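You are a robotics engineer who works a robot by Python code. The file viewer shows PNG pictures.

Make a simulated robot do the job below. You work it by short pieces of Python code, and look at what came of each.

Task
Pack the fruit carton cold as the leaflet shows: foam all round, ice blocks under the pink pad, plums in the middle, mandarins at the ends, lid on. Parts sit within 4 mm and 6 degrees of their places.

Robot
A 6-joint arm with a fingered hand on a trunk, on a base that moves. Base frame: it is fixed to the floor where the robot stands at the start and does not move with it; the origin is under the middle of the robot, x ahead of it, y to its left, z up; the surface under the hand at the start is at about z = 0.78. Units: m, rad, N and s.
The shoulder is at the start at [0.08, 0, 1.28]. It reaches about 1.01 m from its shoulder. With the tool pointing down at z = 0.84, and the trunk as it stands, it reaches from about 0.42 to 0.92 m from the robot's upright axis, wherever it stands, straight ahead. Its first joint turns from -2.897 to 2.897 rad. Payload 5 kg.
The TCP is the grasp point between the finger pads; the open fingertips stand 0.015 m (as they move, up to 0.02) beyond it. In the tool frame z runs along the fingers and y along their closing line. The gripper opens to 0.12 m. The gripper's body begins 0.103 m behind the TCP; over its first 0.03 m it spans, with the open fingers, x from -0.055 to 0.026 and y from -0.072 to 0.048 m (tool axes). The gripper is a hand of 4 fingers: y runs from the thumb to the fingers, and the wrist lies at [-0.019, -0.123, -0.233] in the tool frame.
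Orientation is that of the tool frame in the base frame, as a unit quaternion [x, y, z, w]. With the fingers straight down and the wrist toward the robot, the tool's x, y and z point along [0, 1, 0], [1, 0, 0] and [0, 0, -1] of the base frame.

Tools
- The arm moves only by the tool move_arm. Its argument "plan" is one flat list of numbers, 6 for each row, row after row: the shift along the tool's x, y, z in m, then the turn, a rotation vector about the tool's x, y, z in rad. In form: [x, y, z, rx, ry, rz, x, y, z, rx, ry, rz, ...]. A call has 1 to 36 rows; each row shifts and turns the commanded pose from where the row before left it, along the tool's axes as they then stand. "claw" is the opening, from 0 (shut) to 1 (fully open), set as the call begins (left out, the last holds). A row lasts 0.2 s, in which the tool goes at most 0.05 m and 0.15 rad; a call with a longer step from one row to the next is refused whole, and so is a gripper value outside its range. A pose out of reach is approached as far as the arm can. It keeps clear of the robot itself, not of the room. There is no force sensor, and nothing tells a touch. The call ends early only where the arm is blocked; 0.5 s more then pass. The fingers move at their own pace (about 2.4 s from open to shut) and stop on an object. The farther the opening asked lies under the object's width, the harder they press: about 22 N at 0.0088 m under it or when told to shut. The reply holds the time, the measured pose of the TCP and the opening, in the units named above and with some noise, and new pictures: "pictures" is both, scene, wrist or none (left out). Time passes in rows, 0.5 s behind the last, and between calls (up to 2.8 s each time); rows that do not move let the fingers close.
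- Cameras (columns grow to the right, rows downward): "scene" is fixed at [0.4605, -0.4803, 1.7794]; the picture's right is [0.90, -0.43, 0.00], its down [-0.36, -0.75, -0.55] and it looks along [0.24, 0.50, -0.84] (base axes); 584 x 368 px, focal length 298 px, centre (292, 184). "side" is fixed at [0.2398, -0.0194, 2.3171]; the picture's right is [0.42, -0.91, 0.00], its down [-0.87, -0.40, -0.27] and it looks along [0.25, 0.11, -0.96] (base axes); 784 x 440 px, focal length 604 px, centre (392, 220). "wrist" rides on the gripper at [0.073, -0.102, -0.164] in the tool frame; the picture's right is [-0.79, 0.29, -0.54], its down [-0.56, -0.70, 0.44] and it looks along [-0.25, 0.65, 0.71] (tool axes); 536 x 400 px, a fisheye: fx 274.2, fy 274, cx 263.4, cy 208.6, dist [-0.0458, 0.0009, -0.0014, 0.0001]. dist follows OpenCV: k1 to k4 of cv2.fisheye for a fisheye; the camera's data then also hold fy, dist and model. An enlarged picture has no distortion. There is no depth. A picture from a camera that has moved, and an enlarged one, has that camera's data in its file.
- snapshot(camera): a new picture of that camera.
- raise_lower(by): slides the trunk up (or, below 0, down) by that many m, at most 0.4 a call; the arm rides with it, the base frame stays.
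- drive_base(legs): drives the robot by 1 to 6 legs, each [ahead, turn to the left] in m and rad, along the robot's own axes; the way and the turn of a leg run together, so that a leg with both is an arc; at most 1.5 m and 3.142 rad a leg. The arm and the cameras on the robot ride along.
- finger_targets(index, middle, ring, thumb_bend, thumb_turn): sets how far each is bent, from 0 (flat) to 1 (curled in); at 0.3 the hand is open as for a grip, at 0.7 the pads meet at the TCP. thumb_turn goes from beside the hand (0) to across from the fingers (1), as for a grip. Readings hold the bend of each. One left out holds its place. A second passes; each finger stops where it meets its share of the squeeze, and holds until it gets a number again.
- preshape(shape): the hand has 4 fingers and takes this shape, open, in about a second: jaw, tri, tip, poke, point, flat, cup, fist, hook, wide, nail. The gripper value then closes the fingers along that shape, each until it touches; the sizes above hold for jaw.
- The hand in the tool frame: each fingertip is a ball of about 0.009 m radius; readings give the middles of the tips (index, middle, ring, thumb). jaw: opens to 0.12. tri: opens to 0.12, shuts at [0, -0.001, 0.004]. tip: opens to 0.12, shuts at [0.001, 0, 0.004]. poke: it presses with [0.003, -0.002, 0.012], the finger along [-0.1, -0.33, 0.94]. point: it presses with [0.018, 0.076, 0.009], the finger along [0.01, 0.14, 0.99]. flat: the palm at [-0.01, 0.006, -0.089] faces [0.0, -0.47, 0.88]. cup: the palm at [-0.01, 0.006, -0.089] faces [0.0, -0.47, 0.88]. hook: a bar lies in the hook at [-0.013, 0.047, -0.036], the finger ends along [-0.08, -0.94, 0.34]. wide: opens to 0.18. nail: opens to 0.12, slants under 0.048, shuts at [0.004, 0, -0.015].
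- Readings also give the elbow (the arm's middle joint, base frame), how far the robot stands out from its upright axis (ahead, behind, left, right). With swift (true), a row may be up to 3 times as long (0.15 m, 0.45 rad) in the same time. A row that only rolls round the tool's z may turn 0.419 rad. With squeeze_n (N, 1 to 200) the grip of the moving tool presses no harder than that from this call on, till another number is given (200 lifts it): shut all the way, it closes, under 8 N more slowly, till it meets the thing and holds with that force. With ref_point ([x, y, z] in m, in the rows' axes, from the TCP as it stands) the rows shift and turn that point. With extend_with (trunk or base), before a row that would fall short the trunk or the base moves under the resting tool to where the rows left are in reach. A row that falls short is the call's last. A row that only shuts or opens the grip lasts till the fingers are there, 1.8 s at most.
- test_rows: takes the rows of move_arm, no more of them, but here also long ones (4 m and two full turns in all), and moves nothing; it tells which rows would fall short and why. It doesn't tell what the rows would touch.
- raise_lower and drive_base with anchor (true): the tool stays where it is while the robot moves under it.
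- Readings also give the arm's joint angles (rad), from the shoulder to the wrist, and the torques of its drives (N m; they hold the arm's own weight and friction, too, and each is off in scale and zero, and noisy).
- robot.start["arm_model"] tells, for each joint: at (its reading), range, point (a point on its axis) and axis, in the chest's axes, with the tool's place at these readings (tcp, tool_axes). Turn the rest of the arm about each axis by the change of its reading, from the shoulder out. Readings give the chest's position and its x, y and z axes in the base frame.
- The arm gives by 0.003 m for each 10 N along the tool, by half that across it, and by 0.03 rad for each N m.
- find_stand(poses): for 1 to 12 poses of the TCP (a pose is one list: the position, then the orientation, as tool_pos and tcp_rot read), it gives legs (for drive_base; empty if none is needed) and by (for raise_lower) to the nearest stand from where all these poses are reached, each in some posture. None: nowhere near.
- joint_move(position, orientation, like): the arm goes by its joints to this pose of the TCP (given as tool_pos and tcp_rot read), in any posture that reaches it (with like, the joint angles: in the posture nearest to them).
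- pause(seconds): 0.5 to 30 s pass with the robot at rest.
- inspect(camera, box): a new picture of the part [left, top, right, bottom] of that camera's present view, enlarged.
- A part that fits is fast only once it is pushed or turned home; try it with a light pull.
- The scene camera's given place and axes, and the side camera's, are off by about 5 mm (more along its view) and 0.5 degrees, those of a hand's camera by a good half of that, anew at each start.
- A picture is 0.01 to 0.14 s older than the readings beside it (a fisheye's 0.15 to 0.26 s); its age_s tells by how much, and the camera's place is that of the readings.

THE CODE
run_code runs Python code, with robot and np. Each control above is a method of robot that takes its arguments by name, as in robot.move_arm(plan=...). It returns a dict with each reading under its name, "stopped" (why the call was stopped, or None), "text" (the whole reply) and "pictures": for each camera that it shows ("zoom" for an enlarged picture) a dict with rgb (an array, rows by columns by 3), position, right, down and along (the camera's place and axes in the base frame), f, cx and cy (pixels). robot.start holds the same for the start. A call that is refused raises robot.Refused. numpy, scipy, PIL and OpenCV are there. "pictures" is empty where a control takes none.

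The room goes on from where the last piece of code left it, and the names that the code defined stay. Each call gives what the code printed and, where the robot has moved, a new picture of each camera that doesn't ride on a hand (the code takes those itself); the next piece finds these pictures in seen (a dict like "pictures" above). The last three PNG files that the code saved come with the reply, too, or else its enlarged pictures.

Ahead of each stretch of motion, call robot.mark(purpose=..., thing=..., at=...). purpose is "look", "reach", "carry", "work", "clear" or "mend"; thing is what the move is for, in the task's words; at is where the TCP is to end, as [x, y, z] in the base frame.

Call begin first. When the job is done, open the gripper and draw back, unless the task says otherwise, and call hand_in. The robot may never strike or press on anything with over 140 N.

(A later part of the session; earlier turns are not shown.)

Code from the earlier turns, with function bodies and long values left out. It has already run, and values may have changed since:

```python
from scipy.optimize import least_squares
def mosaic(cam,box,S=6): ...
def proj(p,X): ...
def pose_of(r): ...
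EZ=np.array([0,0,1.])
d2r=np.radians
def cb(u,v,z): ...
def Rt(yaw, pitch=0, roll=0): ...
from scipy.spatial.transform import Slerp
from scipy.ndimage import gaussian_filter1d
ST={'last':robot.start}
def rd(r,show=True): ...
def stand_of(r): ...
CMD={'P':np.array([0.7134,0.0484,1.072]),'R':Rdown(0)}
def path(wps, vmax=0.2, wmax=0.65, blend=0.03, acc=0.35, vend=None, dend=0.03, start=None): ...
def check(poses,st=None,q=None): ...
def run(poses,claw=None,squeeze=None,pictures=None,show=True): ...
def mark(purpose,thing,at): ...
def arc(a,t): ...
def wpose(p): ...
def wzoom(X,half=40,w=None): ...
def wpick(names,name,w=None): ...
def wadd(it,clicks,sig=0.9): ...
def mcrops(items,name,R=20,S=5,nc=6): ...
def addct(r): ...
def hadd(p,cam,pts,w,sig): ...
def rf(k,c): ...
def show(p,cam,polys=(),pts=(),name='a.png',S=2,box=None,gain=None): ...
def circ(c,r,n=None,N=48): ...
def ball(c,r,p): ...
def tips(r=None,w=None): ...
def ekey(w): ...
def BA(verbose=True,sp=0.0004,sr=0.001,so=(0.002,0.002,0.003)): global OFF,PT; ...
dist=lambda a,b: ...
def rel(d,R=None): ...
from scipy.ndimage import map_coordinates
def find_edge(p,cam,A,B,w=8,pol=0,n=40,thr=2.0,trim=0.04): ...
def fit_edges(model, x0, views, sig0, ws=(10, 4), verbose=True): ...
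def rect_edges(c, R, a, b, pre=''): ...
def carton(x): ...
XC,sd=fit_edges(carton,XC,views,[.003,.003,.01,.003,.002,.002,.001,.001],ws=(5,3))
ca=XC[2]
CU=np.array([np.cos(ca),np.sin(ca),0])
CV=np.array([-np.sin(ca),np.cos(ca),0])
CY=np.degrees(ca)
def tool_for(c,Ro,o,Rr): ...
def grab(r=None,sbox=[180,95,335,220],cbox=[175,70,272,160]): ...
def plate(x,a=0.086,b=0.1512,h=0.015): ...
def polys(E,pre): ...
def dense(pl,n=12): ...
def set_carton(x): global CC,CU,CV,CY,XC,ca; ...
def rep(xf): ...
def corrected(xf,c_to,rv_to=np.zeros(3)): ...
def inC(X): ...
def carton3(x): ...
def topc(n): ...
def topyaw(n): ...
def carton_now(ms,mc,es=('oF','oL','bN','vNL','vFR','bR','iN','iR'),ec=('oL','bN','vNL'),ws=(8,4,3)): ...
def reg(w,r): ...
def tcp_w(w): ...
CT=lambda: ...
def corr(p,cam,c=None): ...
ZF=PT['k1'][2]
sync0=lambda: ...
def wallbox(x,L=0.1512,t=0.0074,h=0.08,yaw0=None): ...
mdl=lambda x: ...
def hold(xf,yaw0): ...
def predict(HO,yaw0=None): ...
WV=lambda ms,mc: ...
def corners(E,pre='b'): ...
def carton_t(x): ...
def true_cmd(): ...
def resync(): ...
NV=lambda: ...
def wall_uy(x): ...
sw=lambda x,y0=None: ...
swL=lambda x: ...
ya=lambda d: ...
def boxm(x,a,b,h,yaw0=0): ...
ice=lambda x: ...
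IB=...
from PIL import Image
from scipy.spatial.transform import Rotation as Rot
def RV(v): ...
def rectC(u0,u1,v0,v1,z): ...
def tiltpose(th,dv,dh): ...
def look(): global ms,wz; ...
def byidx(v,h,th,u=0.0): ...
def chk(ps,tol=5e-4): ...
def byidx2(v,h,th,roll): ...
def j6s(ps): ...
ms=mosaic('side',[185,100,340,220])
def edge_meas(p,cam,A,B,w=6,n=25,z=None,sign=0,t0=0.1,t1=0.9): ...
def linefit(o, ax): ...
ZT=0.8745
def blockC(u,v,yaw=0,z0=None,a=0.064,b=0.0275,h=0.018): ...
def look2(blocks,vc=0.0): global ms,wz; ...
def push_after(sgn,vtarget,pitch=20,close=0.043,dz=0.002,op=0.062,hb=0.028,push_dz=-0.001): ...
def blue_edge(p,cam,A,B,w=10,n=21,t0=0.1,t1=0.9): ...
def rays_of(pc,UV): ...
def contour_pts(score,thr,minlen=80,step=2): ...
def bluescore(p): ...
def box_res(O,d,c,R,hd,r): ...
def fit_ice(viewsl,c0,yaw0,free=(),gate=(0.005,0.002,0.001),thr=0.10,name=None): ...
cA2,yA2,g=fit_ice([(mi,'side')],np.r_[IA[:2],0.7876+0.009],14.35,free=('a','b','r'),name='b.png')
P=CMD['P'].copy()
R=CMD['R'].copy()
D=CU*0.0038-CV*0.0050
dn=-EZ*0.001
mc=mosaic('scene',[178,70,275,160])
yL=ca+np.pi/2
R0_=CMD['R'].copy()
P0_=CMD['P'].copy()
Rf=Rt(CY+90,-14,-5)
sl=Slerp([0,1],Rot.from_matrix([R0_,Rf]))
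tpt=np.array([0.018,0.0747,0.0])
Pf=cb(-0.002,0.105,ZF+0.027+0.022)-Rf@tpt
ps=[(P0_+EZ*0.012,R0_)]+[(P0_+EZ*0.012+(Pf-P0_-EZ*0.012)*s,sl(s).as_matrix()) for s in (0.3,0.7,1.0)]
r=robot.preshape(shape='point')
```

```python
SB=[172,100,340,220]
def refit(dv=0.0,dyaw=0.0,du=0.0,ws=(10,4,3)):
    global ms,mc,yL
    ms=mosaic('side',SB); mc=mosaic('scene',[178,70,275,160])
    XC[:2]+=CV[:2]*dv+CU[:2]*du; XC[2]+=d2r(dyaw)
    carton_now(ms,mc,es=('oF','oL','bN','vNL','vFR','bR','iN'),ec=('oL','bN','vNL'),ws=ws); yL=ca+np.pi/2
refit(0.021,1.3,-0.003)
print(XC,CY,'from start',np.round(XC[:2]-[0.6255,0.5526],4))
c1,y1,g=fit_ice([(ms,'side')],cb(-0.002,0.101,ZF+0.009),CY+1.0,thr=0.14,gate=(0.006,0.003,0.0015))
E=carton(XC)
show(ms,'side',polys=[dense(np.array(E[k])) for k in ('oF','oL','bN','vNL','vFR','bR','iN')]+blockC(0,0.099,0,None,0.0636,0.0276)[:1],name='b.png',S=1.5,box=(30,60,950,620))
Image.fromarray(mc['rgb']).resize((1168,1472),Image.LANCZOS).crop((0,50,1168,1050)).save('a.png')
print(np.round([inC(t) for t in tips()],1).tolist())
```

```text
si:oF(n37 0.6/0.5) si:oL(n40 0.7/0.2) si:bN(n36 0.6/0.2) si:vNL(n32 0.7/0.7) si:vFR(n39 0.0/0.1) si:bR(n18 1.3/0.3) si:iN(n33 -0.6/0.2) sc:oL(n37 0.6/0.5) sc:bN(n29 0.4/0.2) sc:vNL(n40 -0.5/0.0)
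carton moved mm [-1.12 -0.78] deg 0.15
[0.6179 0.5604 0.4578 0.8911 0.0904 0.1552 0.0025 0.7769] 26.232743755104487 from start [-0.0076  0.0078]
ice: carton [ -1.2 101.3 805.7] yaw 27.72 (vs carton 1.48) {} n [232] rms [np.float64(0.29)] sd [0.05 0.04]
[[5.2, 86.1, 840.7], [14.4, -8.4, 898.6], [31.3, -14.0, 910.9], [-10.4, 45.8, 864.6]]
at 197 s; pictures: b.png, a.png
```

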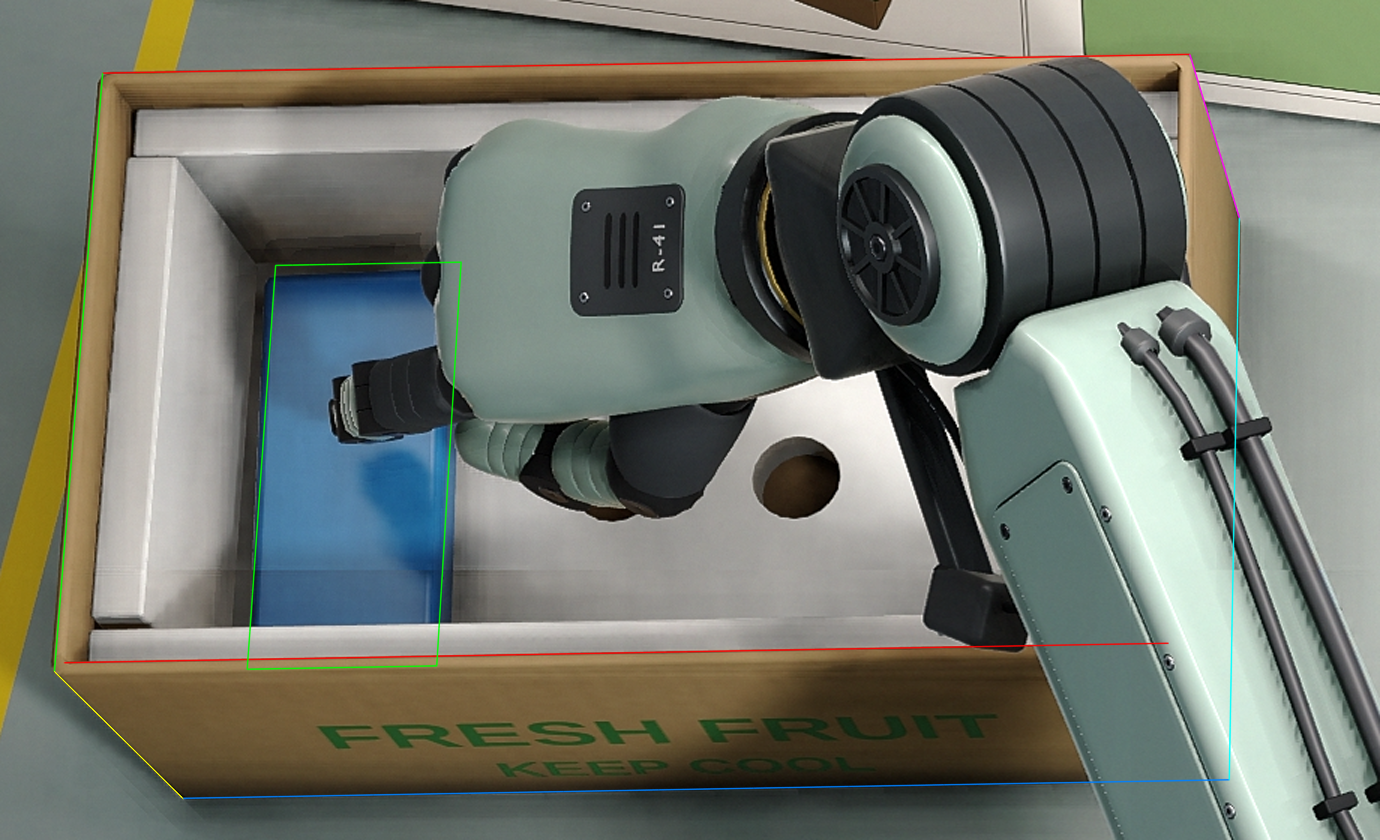

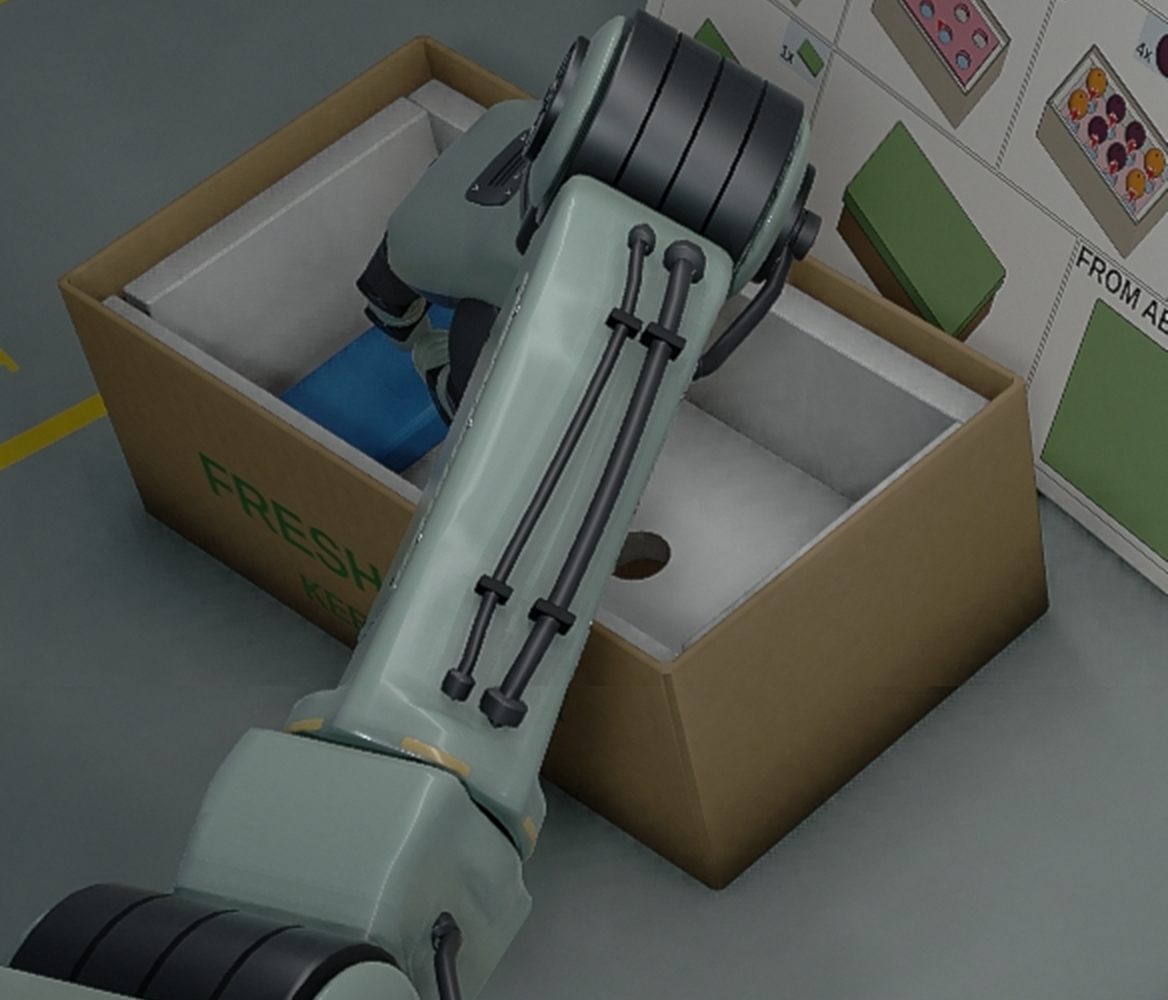

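```python
def crop(p,box,S,name,gam=0.7):
    a=np.asarray(Image.fromarray(p['rgb']).crop(box).resize((int((box[2]-box[0])*S),int((box[3]-box[1])*S)),Image.BICUBIC)).astype(float)
    Image.fromarray((255*(a/255)**gam).clip(0,255).astype('uint8')).save(name)
crop(ms,(50,90,290,530),2.5,'a.png'); crop(mc,(20,30,280,260),4,'b.png')
wz=wzoom(cb(0,0.135,0.86),half=70); crop(wz,(0,0,wz['rgb'].shape[1],wz['rgb'].shape[0]),2,'c.png',0.9)
```

```text
at 197 s; pictures: a.png, b.png, c.png
```

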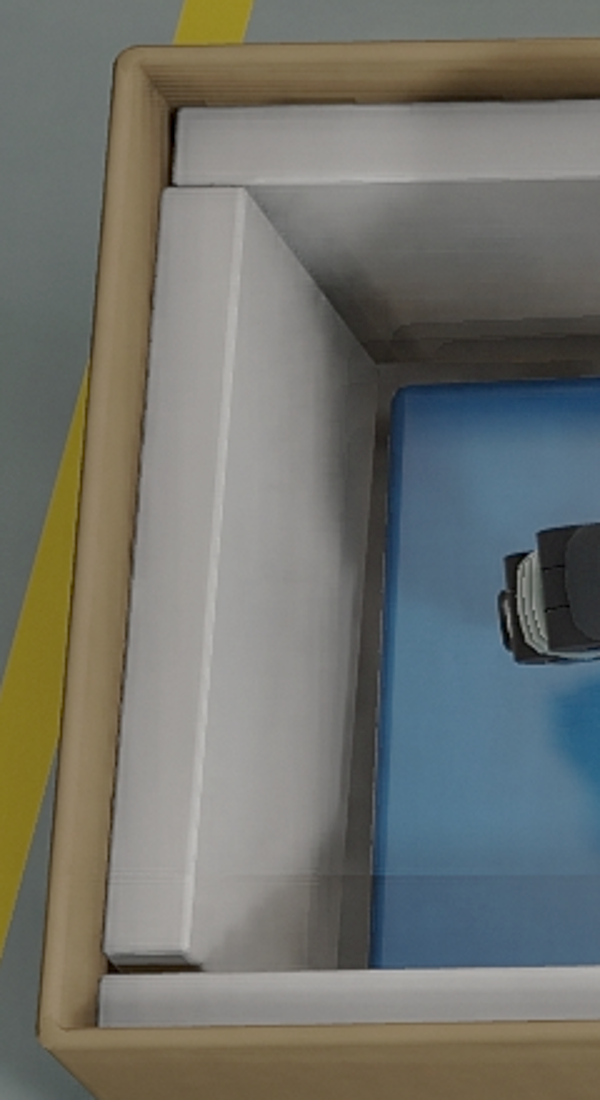

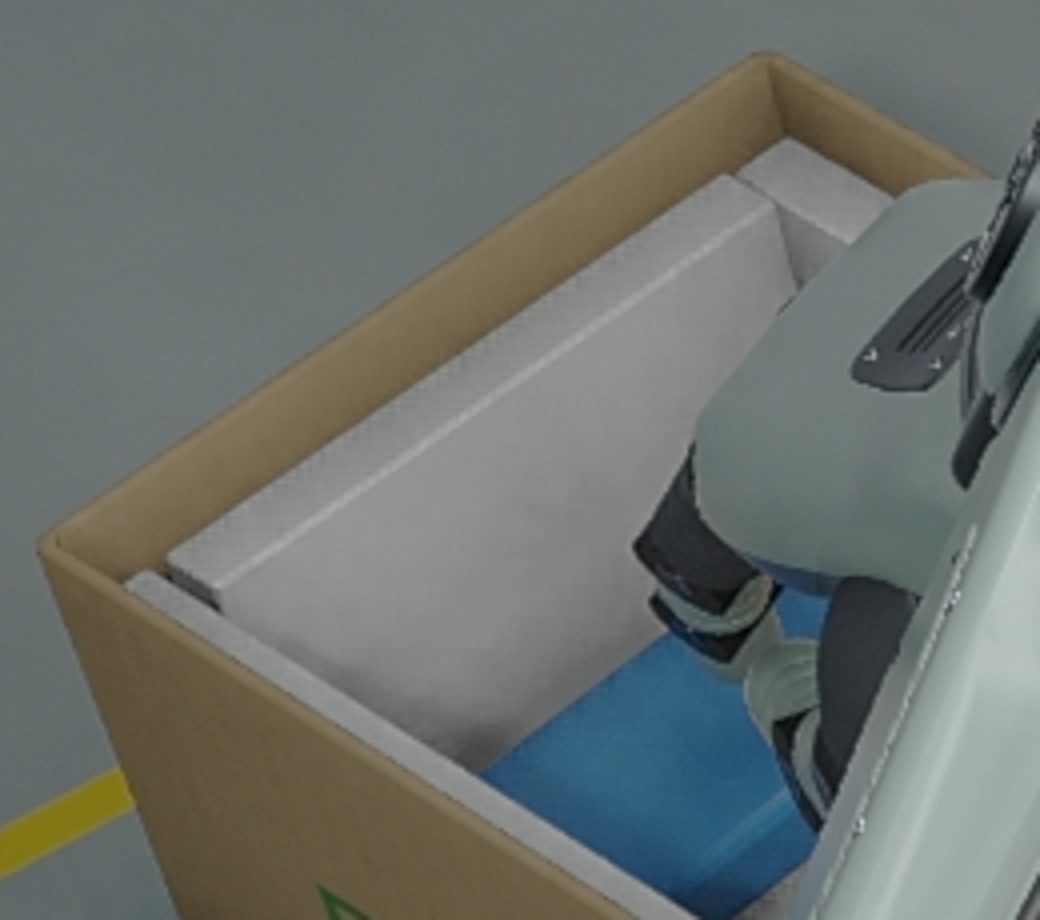

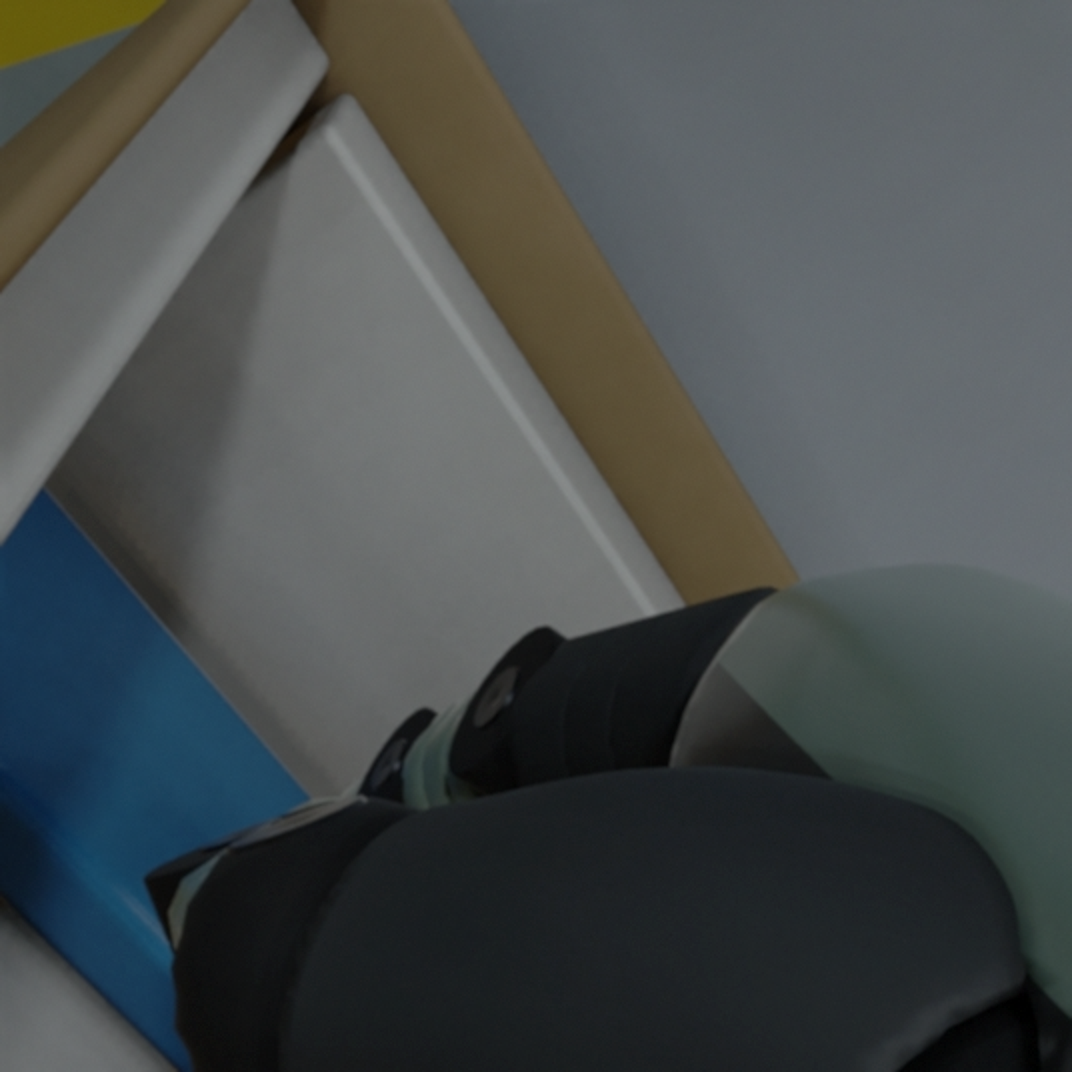

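```python
pS,pC=corr(ms,'side'),corr(mc,'scene')
def tri2(a,b):
    Os=[];Ds=[]
    for pc,q in ((pS,a),(pC,b)):
        O,d=rays_of(pc,np.array([q],float)); Os.append(O); Ds.append(d[0])
    A=sum(np.eye(3)-np.outer(d,d) for d in Ds); B=sum((np.eye(3)-np.outer(d,d))@O for O,d in zip(Os,Ds))
    return np.linalg.solve(A,B)
print('near in',inC(tri2((190/2.5+50-.3,950/2.5+90-.3),(217/4+20-.4,591/4+30-.4))))
print('far in',inC(tri2((241/2.5+50-.3,189/2.5+90-.3),(775/4+20-.4,206/4+30-.4))))
print('long far corner',inC(tri2((176/2.5+50-.3,109/2.5+90-.3),(788/4+20-.4,138/4+30-.4))))
def lining():
    for nm,A,B,ax in [('L top in',cb(-.066,.137,ZT),cb(.07,.137,ZT),1),('L top out',cb(-.066,.1515,ZT),cb(.07,.1515,ZT),1),
                  ('R top in',cb(-.066,-.138,ZT),cb(.07,-.138,ZT),1),('far top in',cb(.072,-.13,ZT),cb(.072,.13,ZT),0),('near top in',cb(-.072,-.13,ZT),cb(-.072,.13,ZT),0)]:
        print(nm,'side',[float(x) for x in linefit(edge_meas(ms,'side',A,B),ax)],'scene',[float(x) for x in linefit(edge_meas(mc,'scene',A,B,w=4),ax)])
lining()
mi=mosaic('side',[370,65,500,190])
cA2,yA2,g=fit_ice([(mi,'side')],cA2,14.1)
cB1,yB1,g=fit_ice([(mi,'side')],np.r_[IB[:2],0.7876+0.027],108.6,gate=(0.003,0.001,0.0006),name='b.png'); print(cB1)
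```

```text
near in [-68.6595 137.3153 875.1611]
far in [ 71.5897 139.0384 873.5099]
long far corner [ 86.4854 151.0332 874.4017]
L top in side [137.7, 0.01, 0.06, 23.0] scene [140.1, 0.07, 0.05, 22.0]
L top out side [152.0, 0.07, 0.05, 25.0] scene [153.0, 0.06, 0.07, 25.0]
R top in side [-138.3, -0.29, 1.62, 25.0] scene [-137.8, 1.94, 0.64, 25.0]
far top in side [72.7, 0.17, 1.4, 23.0] scene [73.5, 1.34, 0.81, 20.0]
near top in side [-72.1, -0.01, 0.09, 21.0] scene [-72.2, -0.14, 0.13, 16.0]
ice: carton [  19.4 -386.5  796.6] yaw 14.11 (vs carton -12.12) {} n [378] rms [np.float64(0.1)] sd [0.03 0.02]
ice: carton [ 188.1 -514.5  814.6] yaw 108.76 (vs carton 82.53) {} n [253] rms [np.float64(0.2)] sd [0.04 0.06]
[1.0141 0.182  0.8146]
at 197 s; pictures: b.png
```

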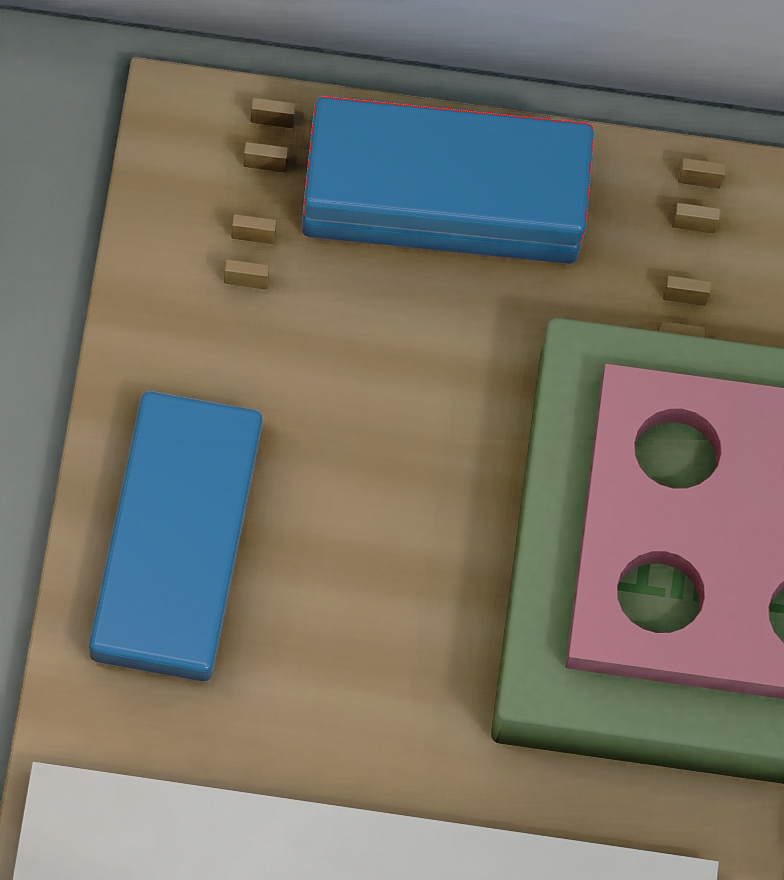

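```python
resync()
P0_=CMD['P'].copy(); R0_=CMD['R'].copy()
ti=np.array(ST['last']['fingertips'][0]); I0=P0_+R0_@ti
Rf=Rt(CY+90,-13,-10); sl=Slerp([0,1],Rot.from_matrix([R0_,Rf]))
I1=cb(0.002,0.102,ZF+0.027); D=CU*0.002-CV*0.0045; dn=-EZ*0.004
ps=[]
for s,h in ((0.3,0.014),(0.7,0.009),(1,0.003)):
    R=sl(s).as_matrix(); I=I0+(I1-I0)*s; I[2]=I1[2]+h; ps.append((I-R@ti,R))
P=I1-Rf@ti
ps+=[(P+dn*0.4,Rf),(P+dn+D*0.2,Rf),(P+dn+D*0.6,Rf),(P+dn+D,Rf)]
chk(ps)
r=run(ps)
print(np.round([inC(t) for t in tips()],1).tolist(), r['joint torques'])
refit(ws=(6,3,3))
c1,y1,g=fit_ice([(ms,'side')],cb(-0.001,0.100,ZF+0.009),CY+1.0,thr=0.14,gate=(0.006,0.003,0.0015))
show(ms,'side',polys=blockC(0,0.099,0,None,0.0636,0.0276)[:1],name='b.png',S=1.5,box=(30,60,950,620))
```

```text
24 true - mine mm [-1.   2.3  0.8] deg [0.01 0.   0.  ]
rows 7 err 0.0000 j6 1.24 elbow bend 0.87 elbow z 1.02
t=198.8 stopped None pos [0.6281 0.5886 0.8064] yaw 116.47 z [ 0.0504  0.2909 -0.9554] w 0.0
   off cmd mm [-1.2  0.6  3.7] deg [0.91 0.38 0.22]
[[3.4, 96.2, 823.1], [21.5, -4.0, 871.9], [40.2, -9.9, 879.3], [-6.3, 50.1, 842.0]] [0.68, 17.41, -1.3, 6.5, 0.1, 0.02, 0.05]
si:oF(n33 0.1/0.6) si:oL(n40 1.1/0.2) si:bN(n39 0.5/0.3) si:vNL(n40 0.7/0.7) si:vFR(n20 0.3/0.8) si:bR(n4 1.0/0.9) si:iN(n40 -0.6/0.3) sc:oL(n40 -0.3/0.2) sc:bN(n24 0.4/0.3) sc:vNL(n40 -0.4/0.0)
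carton moved mm [-0.09 -0.12] deg 0.06
ice: carton [ -1.  101.5 805.7] yaw 27.78 (vs carton 1.49) {} n [246] rms [np.float64(0.22)] sd [0.04 0.03]
at 199 s; pictures: scene, side, b.png
```

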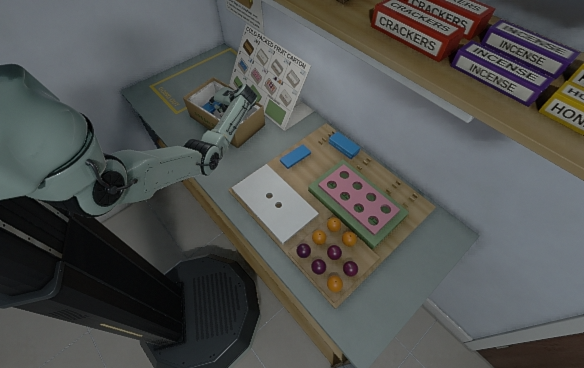

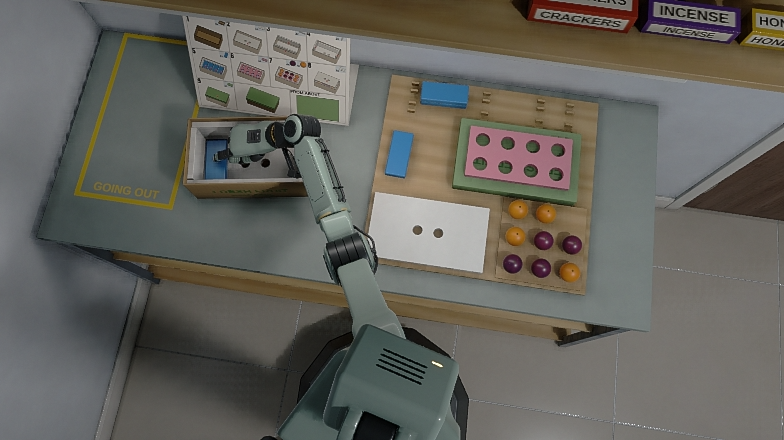

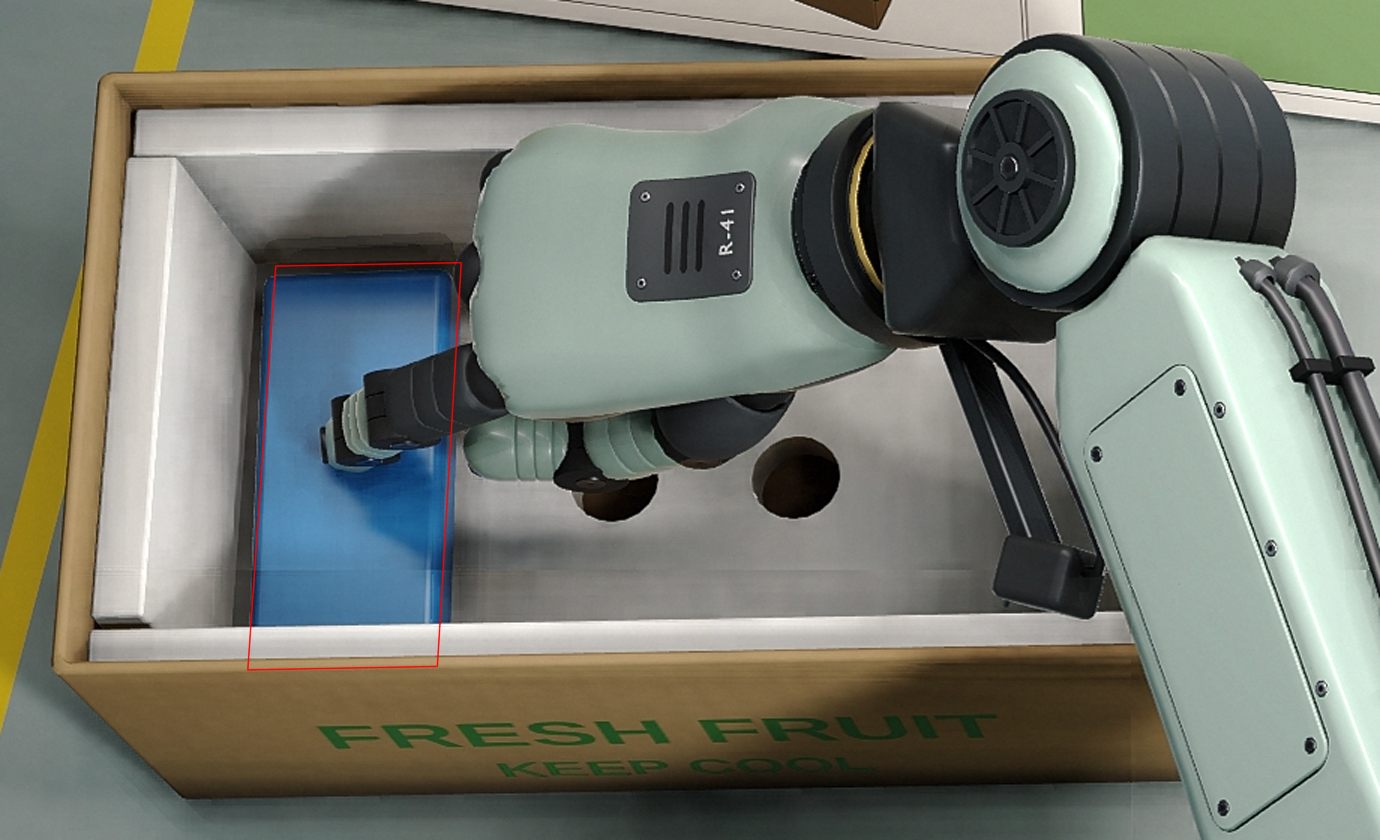

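```python
P0_=CMD['P'].copy(); R0_=CMD['R'].copy()
RA2=Rt(yA2+90); GA2=np.r_[cA2[:2],0.7876+0.0197]
wps=[(P0_+EZ*0.03,R0_),(cb(0.005,-0.03,0.925),Rt(CY+90,-5,-10)),(cb(0.01,-0.25,0.925),Rt(CY+85,0,-6)),(GA2+EZ*0.062,RA2)]
ps=path(wps,vmax=0.24,wmax=0.7,blend=0.035)
chk(ps)
print([np.round(inC(P+R@ti)).tolist() for P,R in ps])
mark('reach','second ice block',GA2)
r=run(ps)
r=robot.preshape(shape='tri'); rd(r)
resync()
ps=path([(GA2,RA2)],vmax=0.09,vend=0.03,dend=0.02); chk(ps)
r=run(ps,claw=0.59,squeeze=14,pictures='wrist')
T=tips(); print(np.round(T,4))
wz=wzoom(GA2,half=110)
cw,yw,g=fit_ice([(wz,'wrist')],cA2,yA2,free=('z',),thr=0.12); print(cw-cA2)
show(wz,'wrist',polys=[ball(t,0.009,wz) for t in T[[0,1,3]]],name='a.png',S=2)
refit(ws=(6,3,3)); c1,y1,g=fit_ice([(ms,'side')],cb(-0.001,0.101,ZF+0.009),CY+1.0,thr=0.14,gate=(0.004,0.002,0.001))
```

```text
rows 14 err 0.0000 j6 1.86 elbow bend 0.90 elbow z 1.02
[[4.0, 97.0, 827.0], [3.0, 94.0, 847.0], [-1.0, 82.0, 876.0], [-9.0, 61.0, 910.0], [-12.0, 23.0, 930.0], [-10.0, -23.0, 929.0], [-7.0, -69.0, 928.0], [-4.0, -115.0, 927.0], [-2.0, -161.0, 924.0], [4.0, -205.0, 911.0], [10.0, -247.0, 895.0], [14.0, -278.0, 882.0], [17.0, -298.0, 874.0], [18.0, -305.0, 872.0]]
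t=202.0 stopped None pos [0.8042 0.2231 0.8685] yaw 104.14 z [-0.0025  0.0037 -1.    ] w 0.1153
   off cmd mm [-1.9  0.8 -0.8] deg [0.21 0.14 0.03]
t=202.9 stopped None pos [0.8041 0.2232 0.8687] yaw 104.14 z [-0.0022  0.0017 -1.    ] w 0.1085
24 true - mine mm [-0.4  0.3 -0. ] deg [0.   0.   0.02]
rows 7 err 0.0000 j6 1.82 elbow bend 1.06 elbow z 1.02
t=205.0 stopped None pos [0.8056 0.2217 0.8076] yaw 104.14 z [-0.0005  0.004  -1.    ] w 0.072
   off cmd mm [-0.5 -0.6  0.3] deg [0.23 0.03 0.03]
[[0.784  0.2615 0.8029]
 [0.8053 0.2674 0.8034]
 [0.8389 0.2219 0.8739]
 [0.817  0.1778 0.8036]]
ice: carton [  17.3 -385.8  798.6] yaw 14.26 (vs carton -12.04) {'z': np.float64(798.63)} n [216] rms [np.float64(0.2)] sd [0.05 0.11]
[-0.0018 -0.0003  0.002 ]
si:oF(n39 -0.0/0.5) si:oL(n40 1.1/0.2) si:bN(n40 0.4/0.3) si:vNL(n37 0.7/0.7) si:vFR(n39 -0.2/0.1) si:bR(n40 0.8/0.2) si:iN(n40 -0.7/0.3) sc:oL(n39 -0.2/0.1) sc:bN(n40 0.3/0.1) sc:vNL(n40 -0.4/0.0)
carton moved mm [-0.01  0.02] deg 0.00
ice: carton [ -0.9 101.7 805.7] yaw 27.91 (vs carton 1.61) {} n [292] rms [np.float64(0.23)] sd [0.04 0.04]
at 205 s; pictures: scene, side, a.png
```

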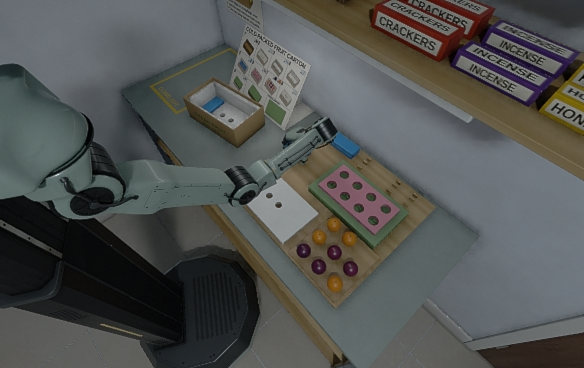

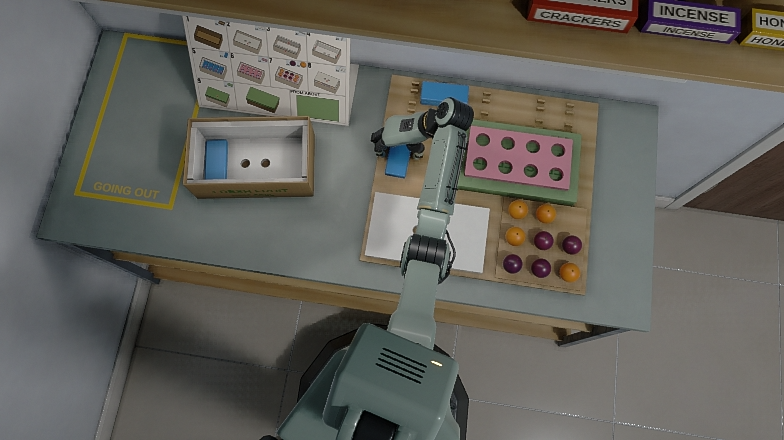

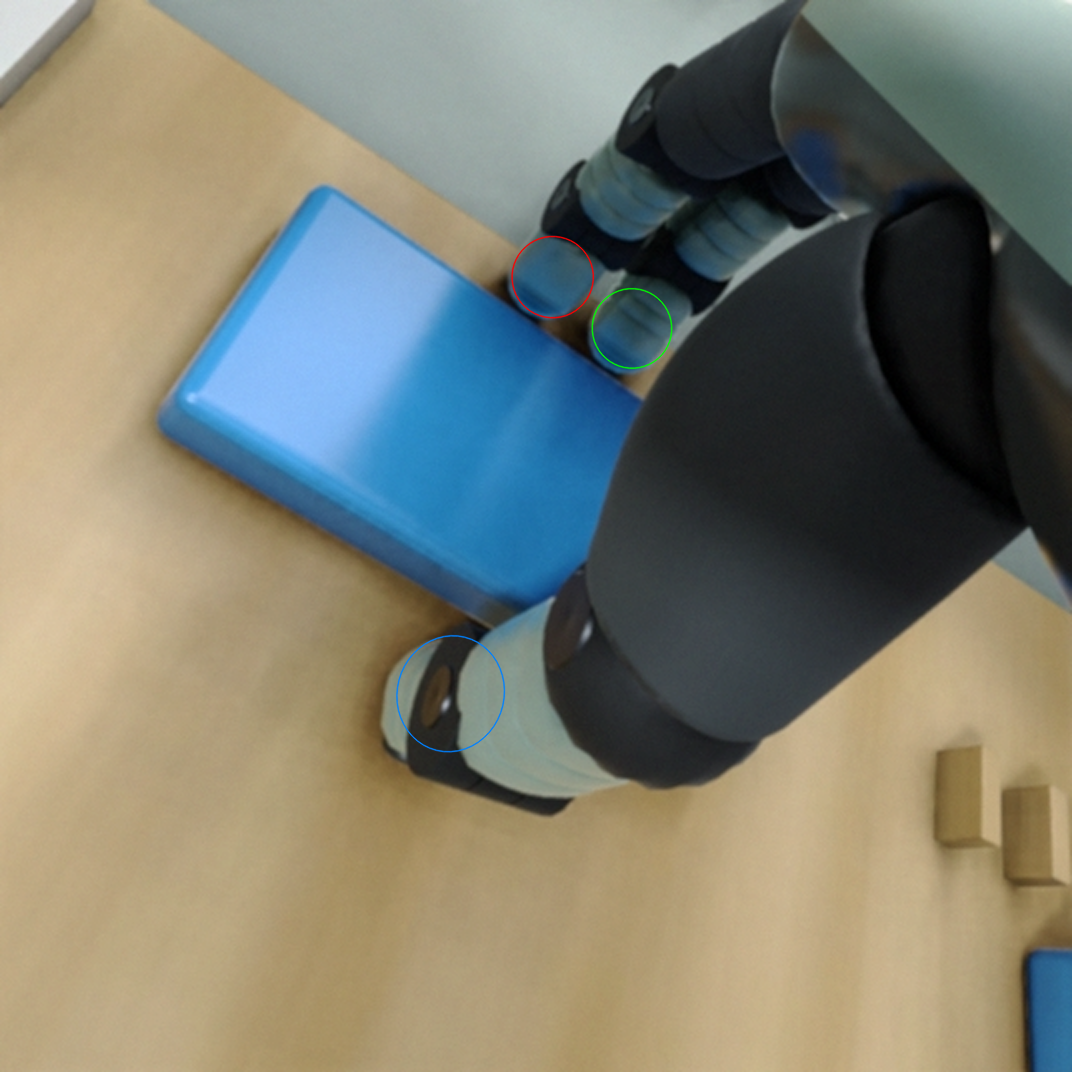

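```python
P=CMD['P']-EZ*0.0013; R=CMD['R'].copy()
r=run([(P,R),(P,R)],claw=0.0,squeeze=14)
print(r['fingertips'], np.round(tips(),4))
mi=mosaic('side',[370,65,500,190]); wz=wzoom(GA2,half=110)
cs,ys,g=fit_ice([(mi,'side')],cA2,yA2,thr=0.10,gate=(0.004,0.0015,0.0008))
cw,yw,g=fit_ice([(wz,'wrist')],cA2,yA2,free=('z','rx','ry'),thr=0.12)
print('in tool (side, cmd)',np.round((cs-CMD['P'])@CMD['R']*1000,1),'wrist',np.round((cw-np.array(r['tool_pos']))@CMD['R']*1000,1))
def holes(p,cam='side'):
    pc=corr(p,cam); g=p['rgb'].astype(float); out=[]
    for v0 in (0.027,-0.027):
        o=[]
        for an in np.linspace(0,2*np.pi,36,endpoint=False):
            dd=CU*np.cos(an)+CV*np.sin(an); s=np.linspace(0.009,0.017,33)
            px=np.array([np.ravel(proj(pc,cb(0,v0,ZF)+dd*k))[:2] for k in s])
            pr=map_coordinates(g.mean(2),[px[:,1],px[:,0]],order=1); gr=gaussian_filter1d(pr,1.5,order=1)
            o.append(inC(cb(0,v0,ZF)+dd*s[np.argmax(gr)])[:2])
        o=np.array(o); f=least_squares(lambda x:np.linalg.norm(o-x[:2],axis=1)-x[2],[0,v0*1000,13],loss='cauchy',f_scale=0.3); out.append(np.round(f.x,1))
    return out
print(holes(ms))
```

```text
t=205.8 stopped None pos [0.8056 0.2216 0.8073] yaw 104.14 z [-0.0002  0.002  -1.    ] w 0.0586
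   off cmd mm [-0.5 -0.7  1.3] deg [0.11 0.01 0.03]
[[0.0115, 0.0365, 0.0049], [-0.0107, 0.0351, 0.0052], [-0.0324, -0.0077, -0.0663], [-0.0003, -0.0414, 0.004]] [[0.7855 0.2542 0.8025]
 [0.8074 0.2583 0.8022]
 [0.8389 0.2219 0.8736]
 [0.816  0.1815 0.8032]]
ice: carton [  19.1 -386.4  796.6] yaw 14.06 (vs carton -12.23) {} n [192] rms [np.float64(0.23)] sd [0.06 0.07]
ice: carton [   2.  -439.7  898.3] yaw 12.84 (vs carton -13.46) {'z': np.float64(898.29), 'rx': np.float64(-52.15), 'ry': np.float64(-1.82)} n [241] rms [np.float64(0.32)] sd [0.06 0.15]
in tool (side, cmd) [ 0.  -0.   9.4] wrist [  4.8 -55.1 -91. ]
[array([ 0.7, 27.3, 13. ]), array([  0.5, -26.8,  13. ])]
at 206 s; pictures: scene, side, 783_zoom.png, 784_zoom.png, 786_zoom.png
```

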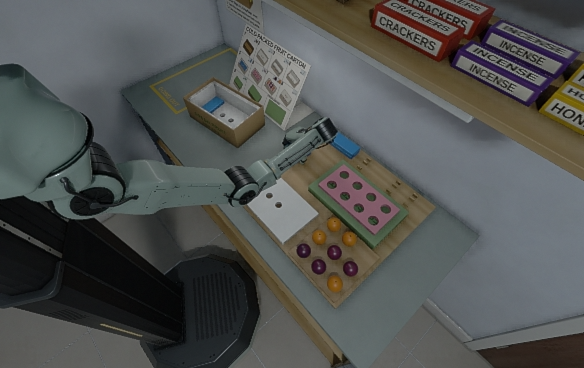

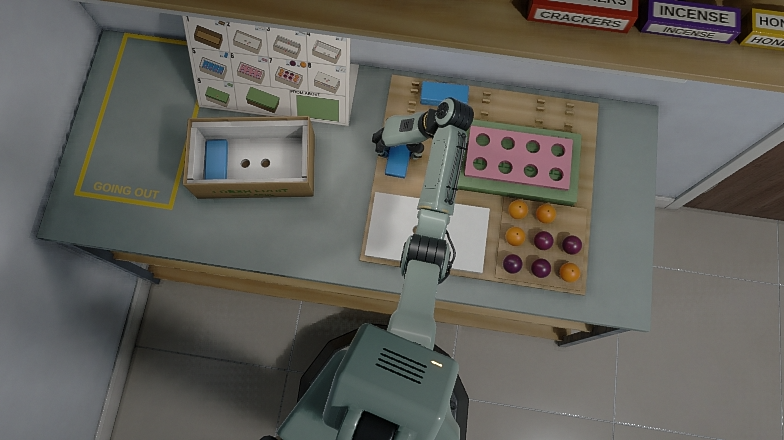

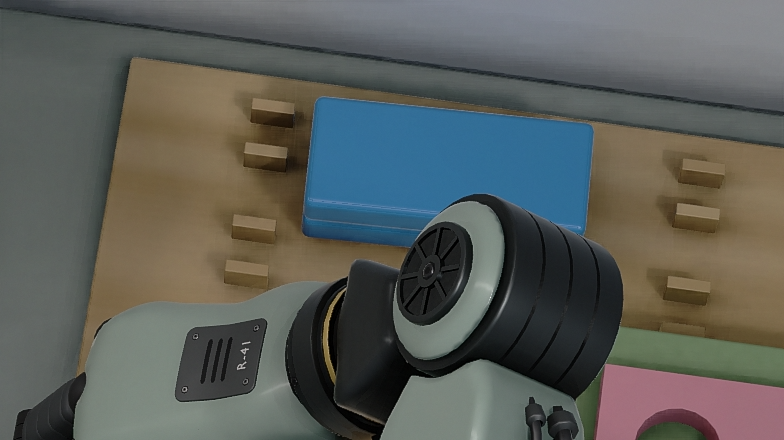

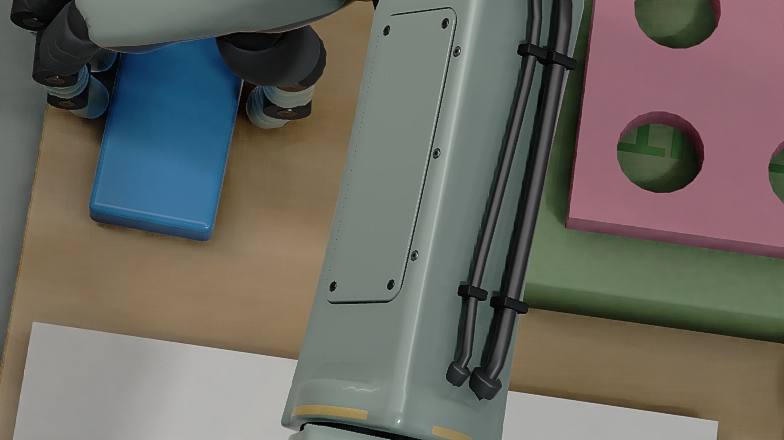

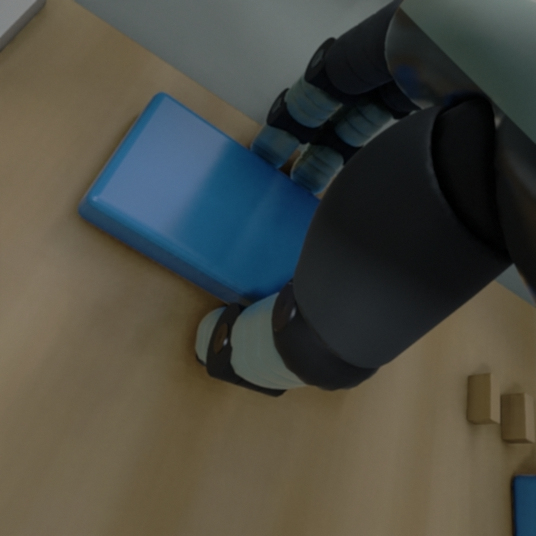

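```python
r=robot.snapshot(camera='wrist'); print(r['clock'],r.get('gripper_width'),r.get('fingertips'))
if r.get('gripper_width',1)>0.054:
    r=run([(CMD['P'].copy(),CMD['R'].copy())],claw=0.0,squeeze=14); print(r['fingertips'])
mi=mosaic('side',[370,65,500,190])
cs,ys,g=fit_ice([(mi,'side')],cA2,yA2,thr=0.10,gate=(0.004,0.0015,0.0008))
print('in tool (side, cmd)',np.round((cs-CMD['P'])@CMD['R']*1000,1))
```

```text
Traceback (most recent call last):
  File "code139", line 1, in <module>
    r=robot.snapshot(camera='wrist'); print(r['clock'],r.get('gripper_width'),r.get('fingertips'))
                                            ~^^^^^^^^^
KeyError: 'clock'
at 206 s; pictures: none, as the robot has not moved
```

```python
r=run([(CMD['P'].copy(),CMD['R'].copy())],claw=0.0,squeeze=14); print(r['fingertips'])
mi=mosaic('side',[370,65,500,190])
cs,ys,g=fit_ice([(mi,'side')],cA2,yA2,thr=0.10,gate=(0.004,0.0015,0.0008))
print('in tool (side, cmd)',np.round((cs-CMD['P'])@CMD['R']*1000,1))
Image.fromarray(mi['rgb']).crop((0,380,400,720)).resize((1000,850),Image.BICUBIC).save('a.png')
```

```text
t=206.5 stopped None pos [0.8059 0.2217 0.8076] yaw 104.01 z [ 0.0002 -0.002  -1.    ] w 0.0507
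   off cmd mm [-0.2 -0.6  1.6] deg [-0.11 -0.01 -0.1 ]
[[0.0112, 0.0305, 0.0047], [-0.0115, 0.0319, 0.0037], [-0.0322, -0.0083, -0.0687], [-0.0005, -0.0394, 0.004]]
ice: carton [  18.6 -389.7  796.6] yaw 14.5 (vs carton -11.79) {} n [168] rms [np.float64(0.19)] sd [0.06 0.08]
in tool (side, cmd) [-0.2 -3.3  9.4]
at 206 s; pictures: scene, side, a.png
```

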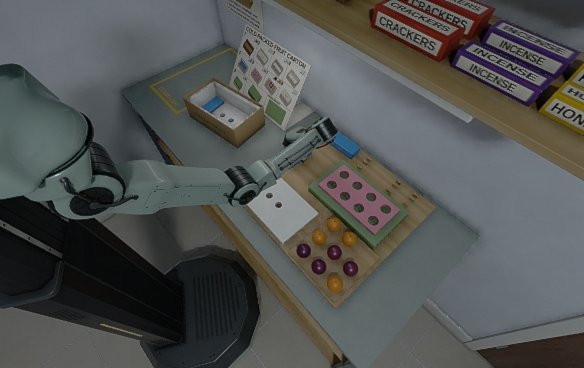

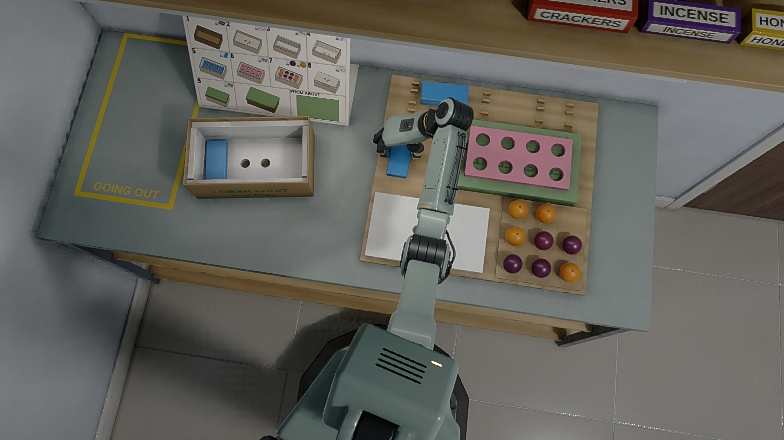

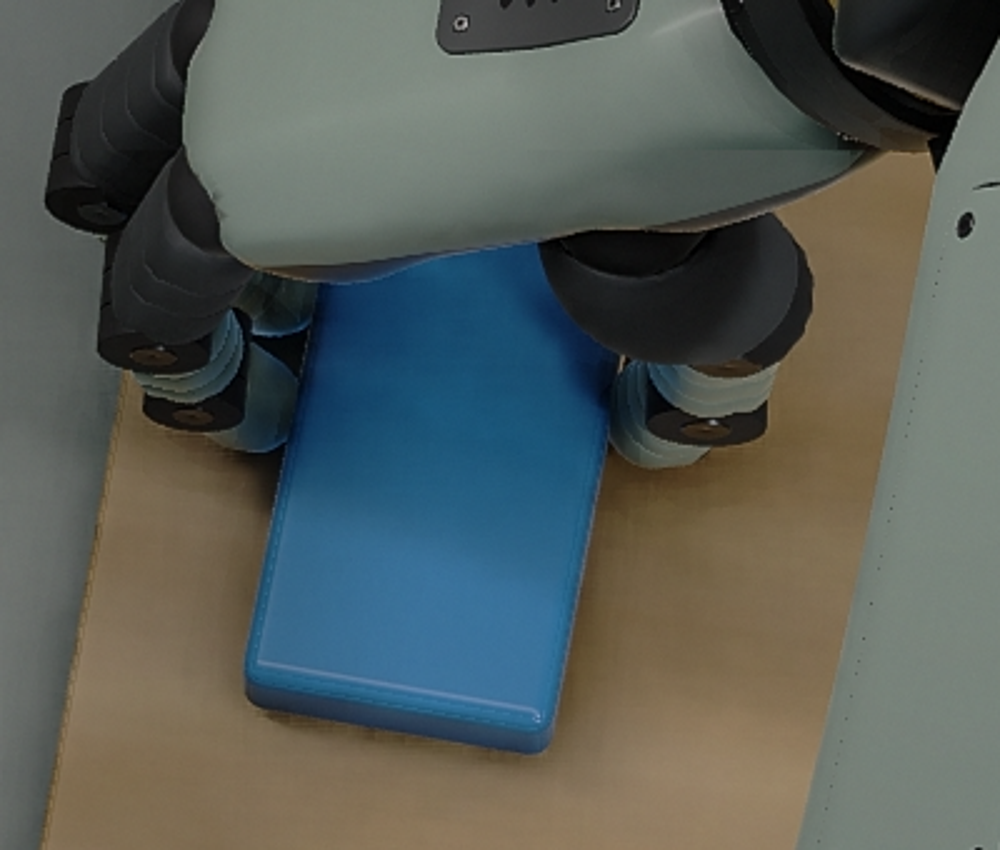

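```python
Rc=Rt(CY+90-0.4)
P0_=CMD['P'].copy()
S2=cb(0.0,-0.059,ZF+0.0203)
wps=[(P0_+EZ*0.04,RA2),(cb(0.005,-0.24,0.932),Rt(CY+86)),(cb(0,-0.085,0.932),Rc),(S2+EZ*0.07+CV*0.003,Rc),(S2,Rc)]
ps=path(wps,vmax=0.2,wmax=0.7,blend=0.028,vend=0.025,dend=0.015)
chk(ps); print([np.round(inC(P)).tolist() for P,R in ps])
mark('carry','second ice block',S2)
r=run(ps,pictures='wrist')
print(np.round([inC(t) for t in tips()],1).tolist(), r['joint torques'], r['fingertips'])
refit(ws=(8,3,3))
c2,y2,g=fit_ice([(ms,'side')],cb(0,-0.0625,ZF+0.009),CY,thr=0.14,gate=(0.005,0.002,0.001))
wz=wzoom(cb(0,-0.06,0.815),half=110)
cw,yw,g=fit_ice([(wz,'wrist')],cb(0,-0.0625,ZF+0.009),CY,free=('z',),thr=0.14)
L=blockC(0,-0.0625,0,None,0.0636,0.0276)[:1]
show(ms,'side',polys=L,name='b.png',S=1.5,box=(30,60,950,620)); show(wz,'wrist',polys=L,name='a.png',S=2)
```

```text
rows 18 err 0.0000 j6 1.91 elbow bend 0.97 elbow z 1.03
[[19.0, -386.0, 813.0], [19.0, -384.0, 833.0], [17.0, -365.0, 858.0], [14.0, -332.0, 878.0], [11.0, -300.0, 897.0], [8.0, -267.0, 916.0], [5.0, -232.0, 930.0], [4.0, -195.0, 932.0], [2.0, -157.0, 932.0], [1.0, -119.0, 932.0], [0.0, -83.0, 923.0], [-0.0, -62.0, 892.0], [-0.0, -57.0, 859.0], [0.0, -58.0, 839.0], [0.0, -58.0, 831.0], [-0.0, -59.0, 826.0], [-0.0, -59.0, 821.0], [-0.0, -59.0, 817.0]]
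t=210.5 stopped None pos [0.6441 0.5076 0.8152] yaw 116.13 z [ 0.001   0.0043 -1.    ] w 0.0483
   off cmd mm [ 0.1  0.2 -1.8] deg [ 0.25 -0.06  0.23]
[[-10.7, -27.2, 810.2], [10.7, -26.9, 810.5], [33.0, -64.4, 893.5], [-0.2, -96.5, 811.8]] [0.11, 21.22, -1.99, 9.03, 2.09, 0.16, 0.23] [[0.011, 0.0316, 0.0051], [-0.0104, 0.032, 0.0048], [-0.033, -0.0052, -0.0782], [0.0003, -0.0377, 0.0033]]
si:oF(n33 0.0/0.4) si:oL(n40 1.1/0.3) si:bN(n39 0.5/0.4) si:vNL(n35 0.7/0.7) si:vFR(n12 0.2/0.6) si:bR(n16 0.5/0.4) si:iN(n40 -0.6/0.4) sc:oL(n40 -0.2/0.2) sc:bN(n19 0.3/0.2) sc:vNL(n40 -0.3/0.0)
carton moved mm [0.03 0.  ] deg 0.04
ice: carton [ -0.  -60.8 805.7] yaw 26.86 (vs carton 0.53) {} n [84] rms [np.float64(0.28)] sd [9.04 4.58]
ice: carton [ -0.4 -59.3 805. ] yaw 27.19 (vs carton 0.86) {'z': np.float64(804.97)} n [219] rms [np.float64(0.25)] sd [0.09 0.15]
at 211 s; pictures: scene, side, b.png, a.png
```

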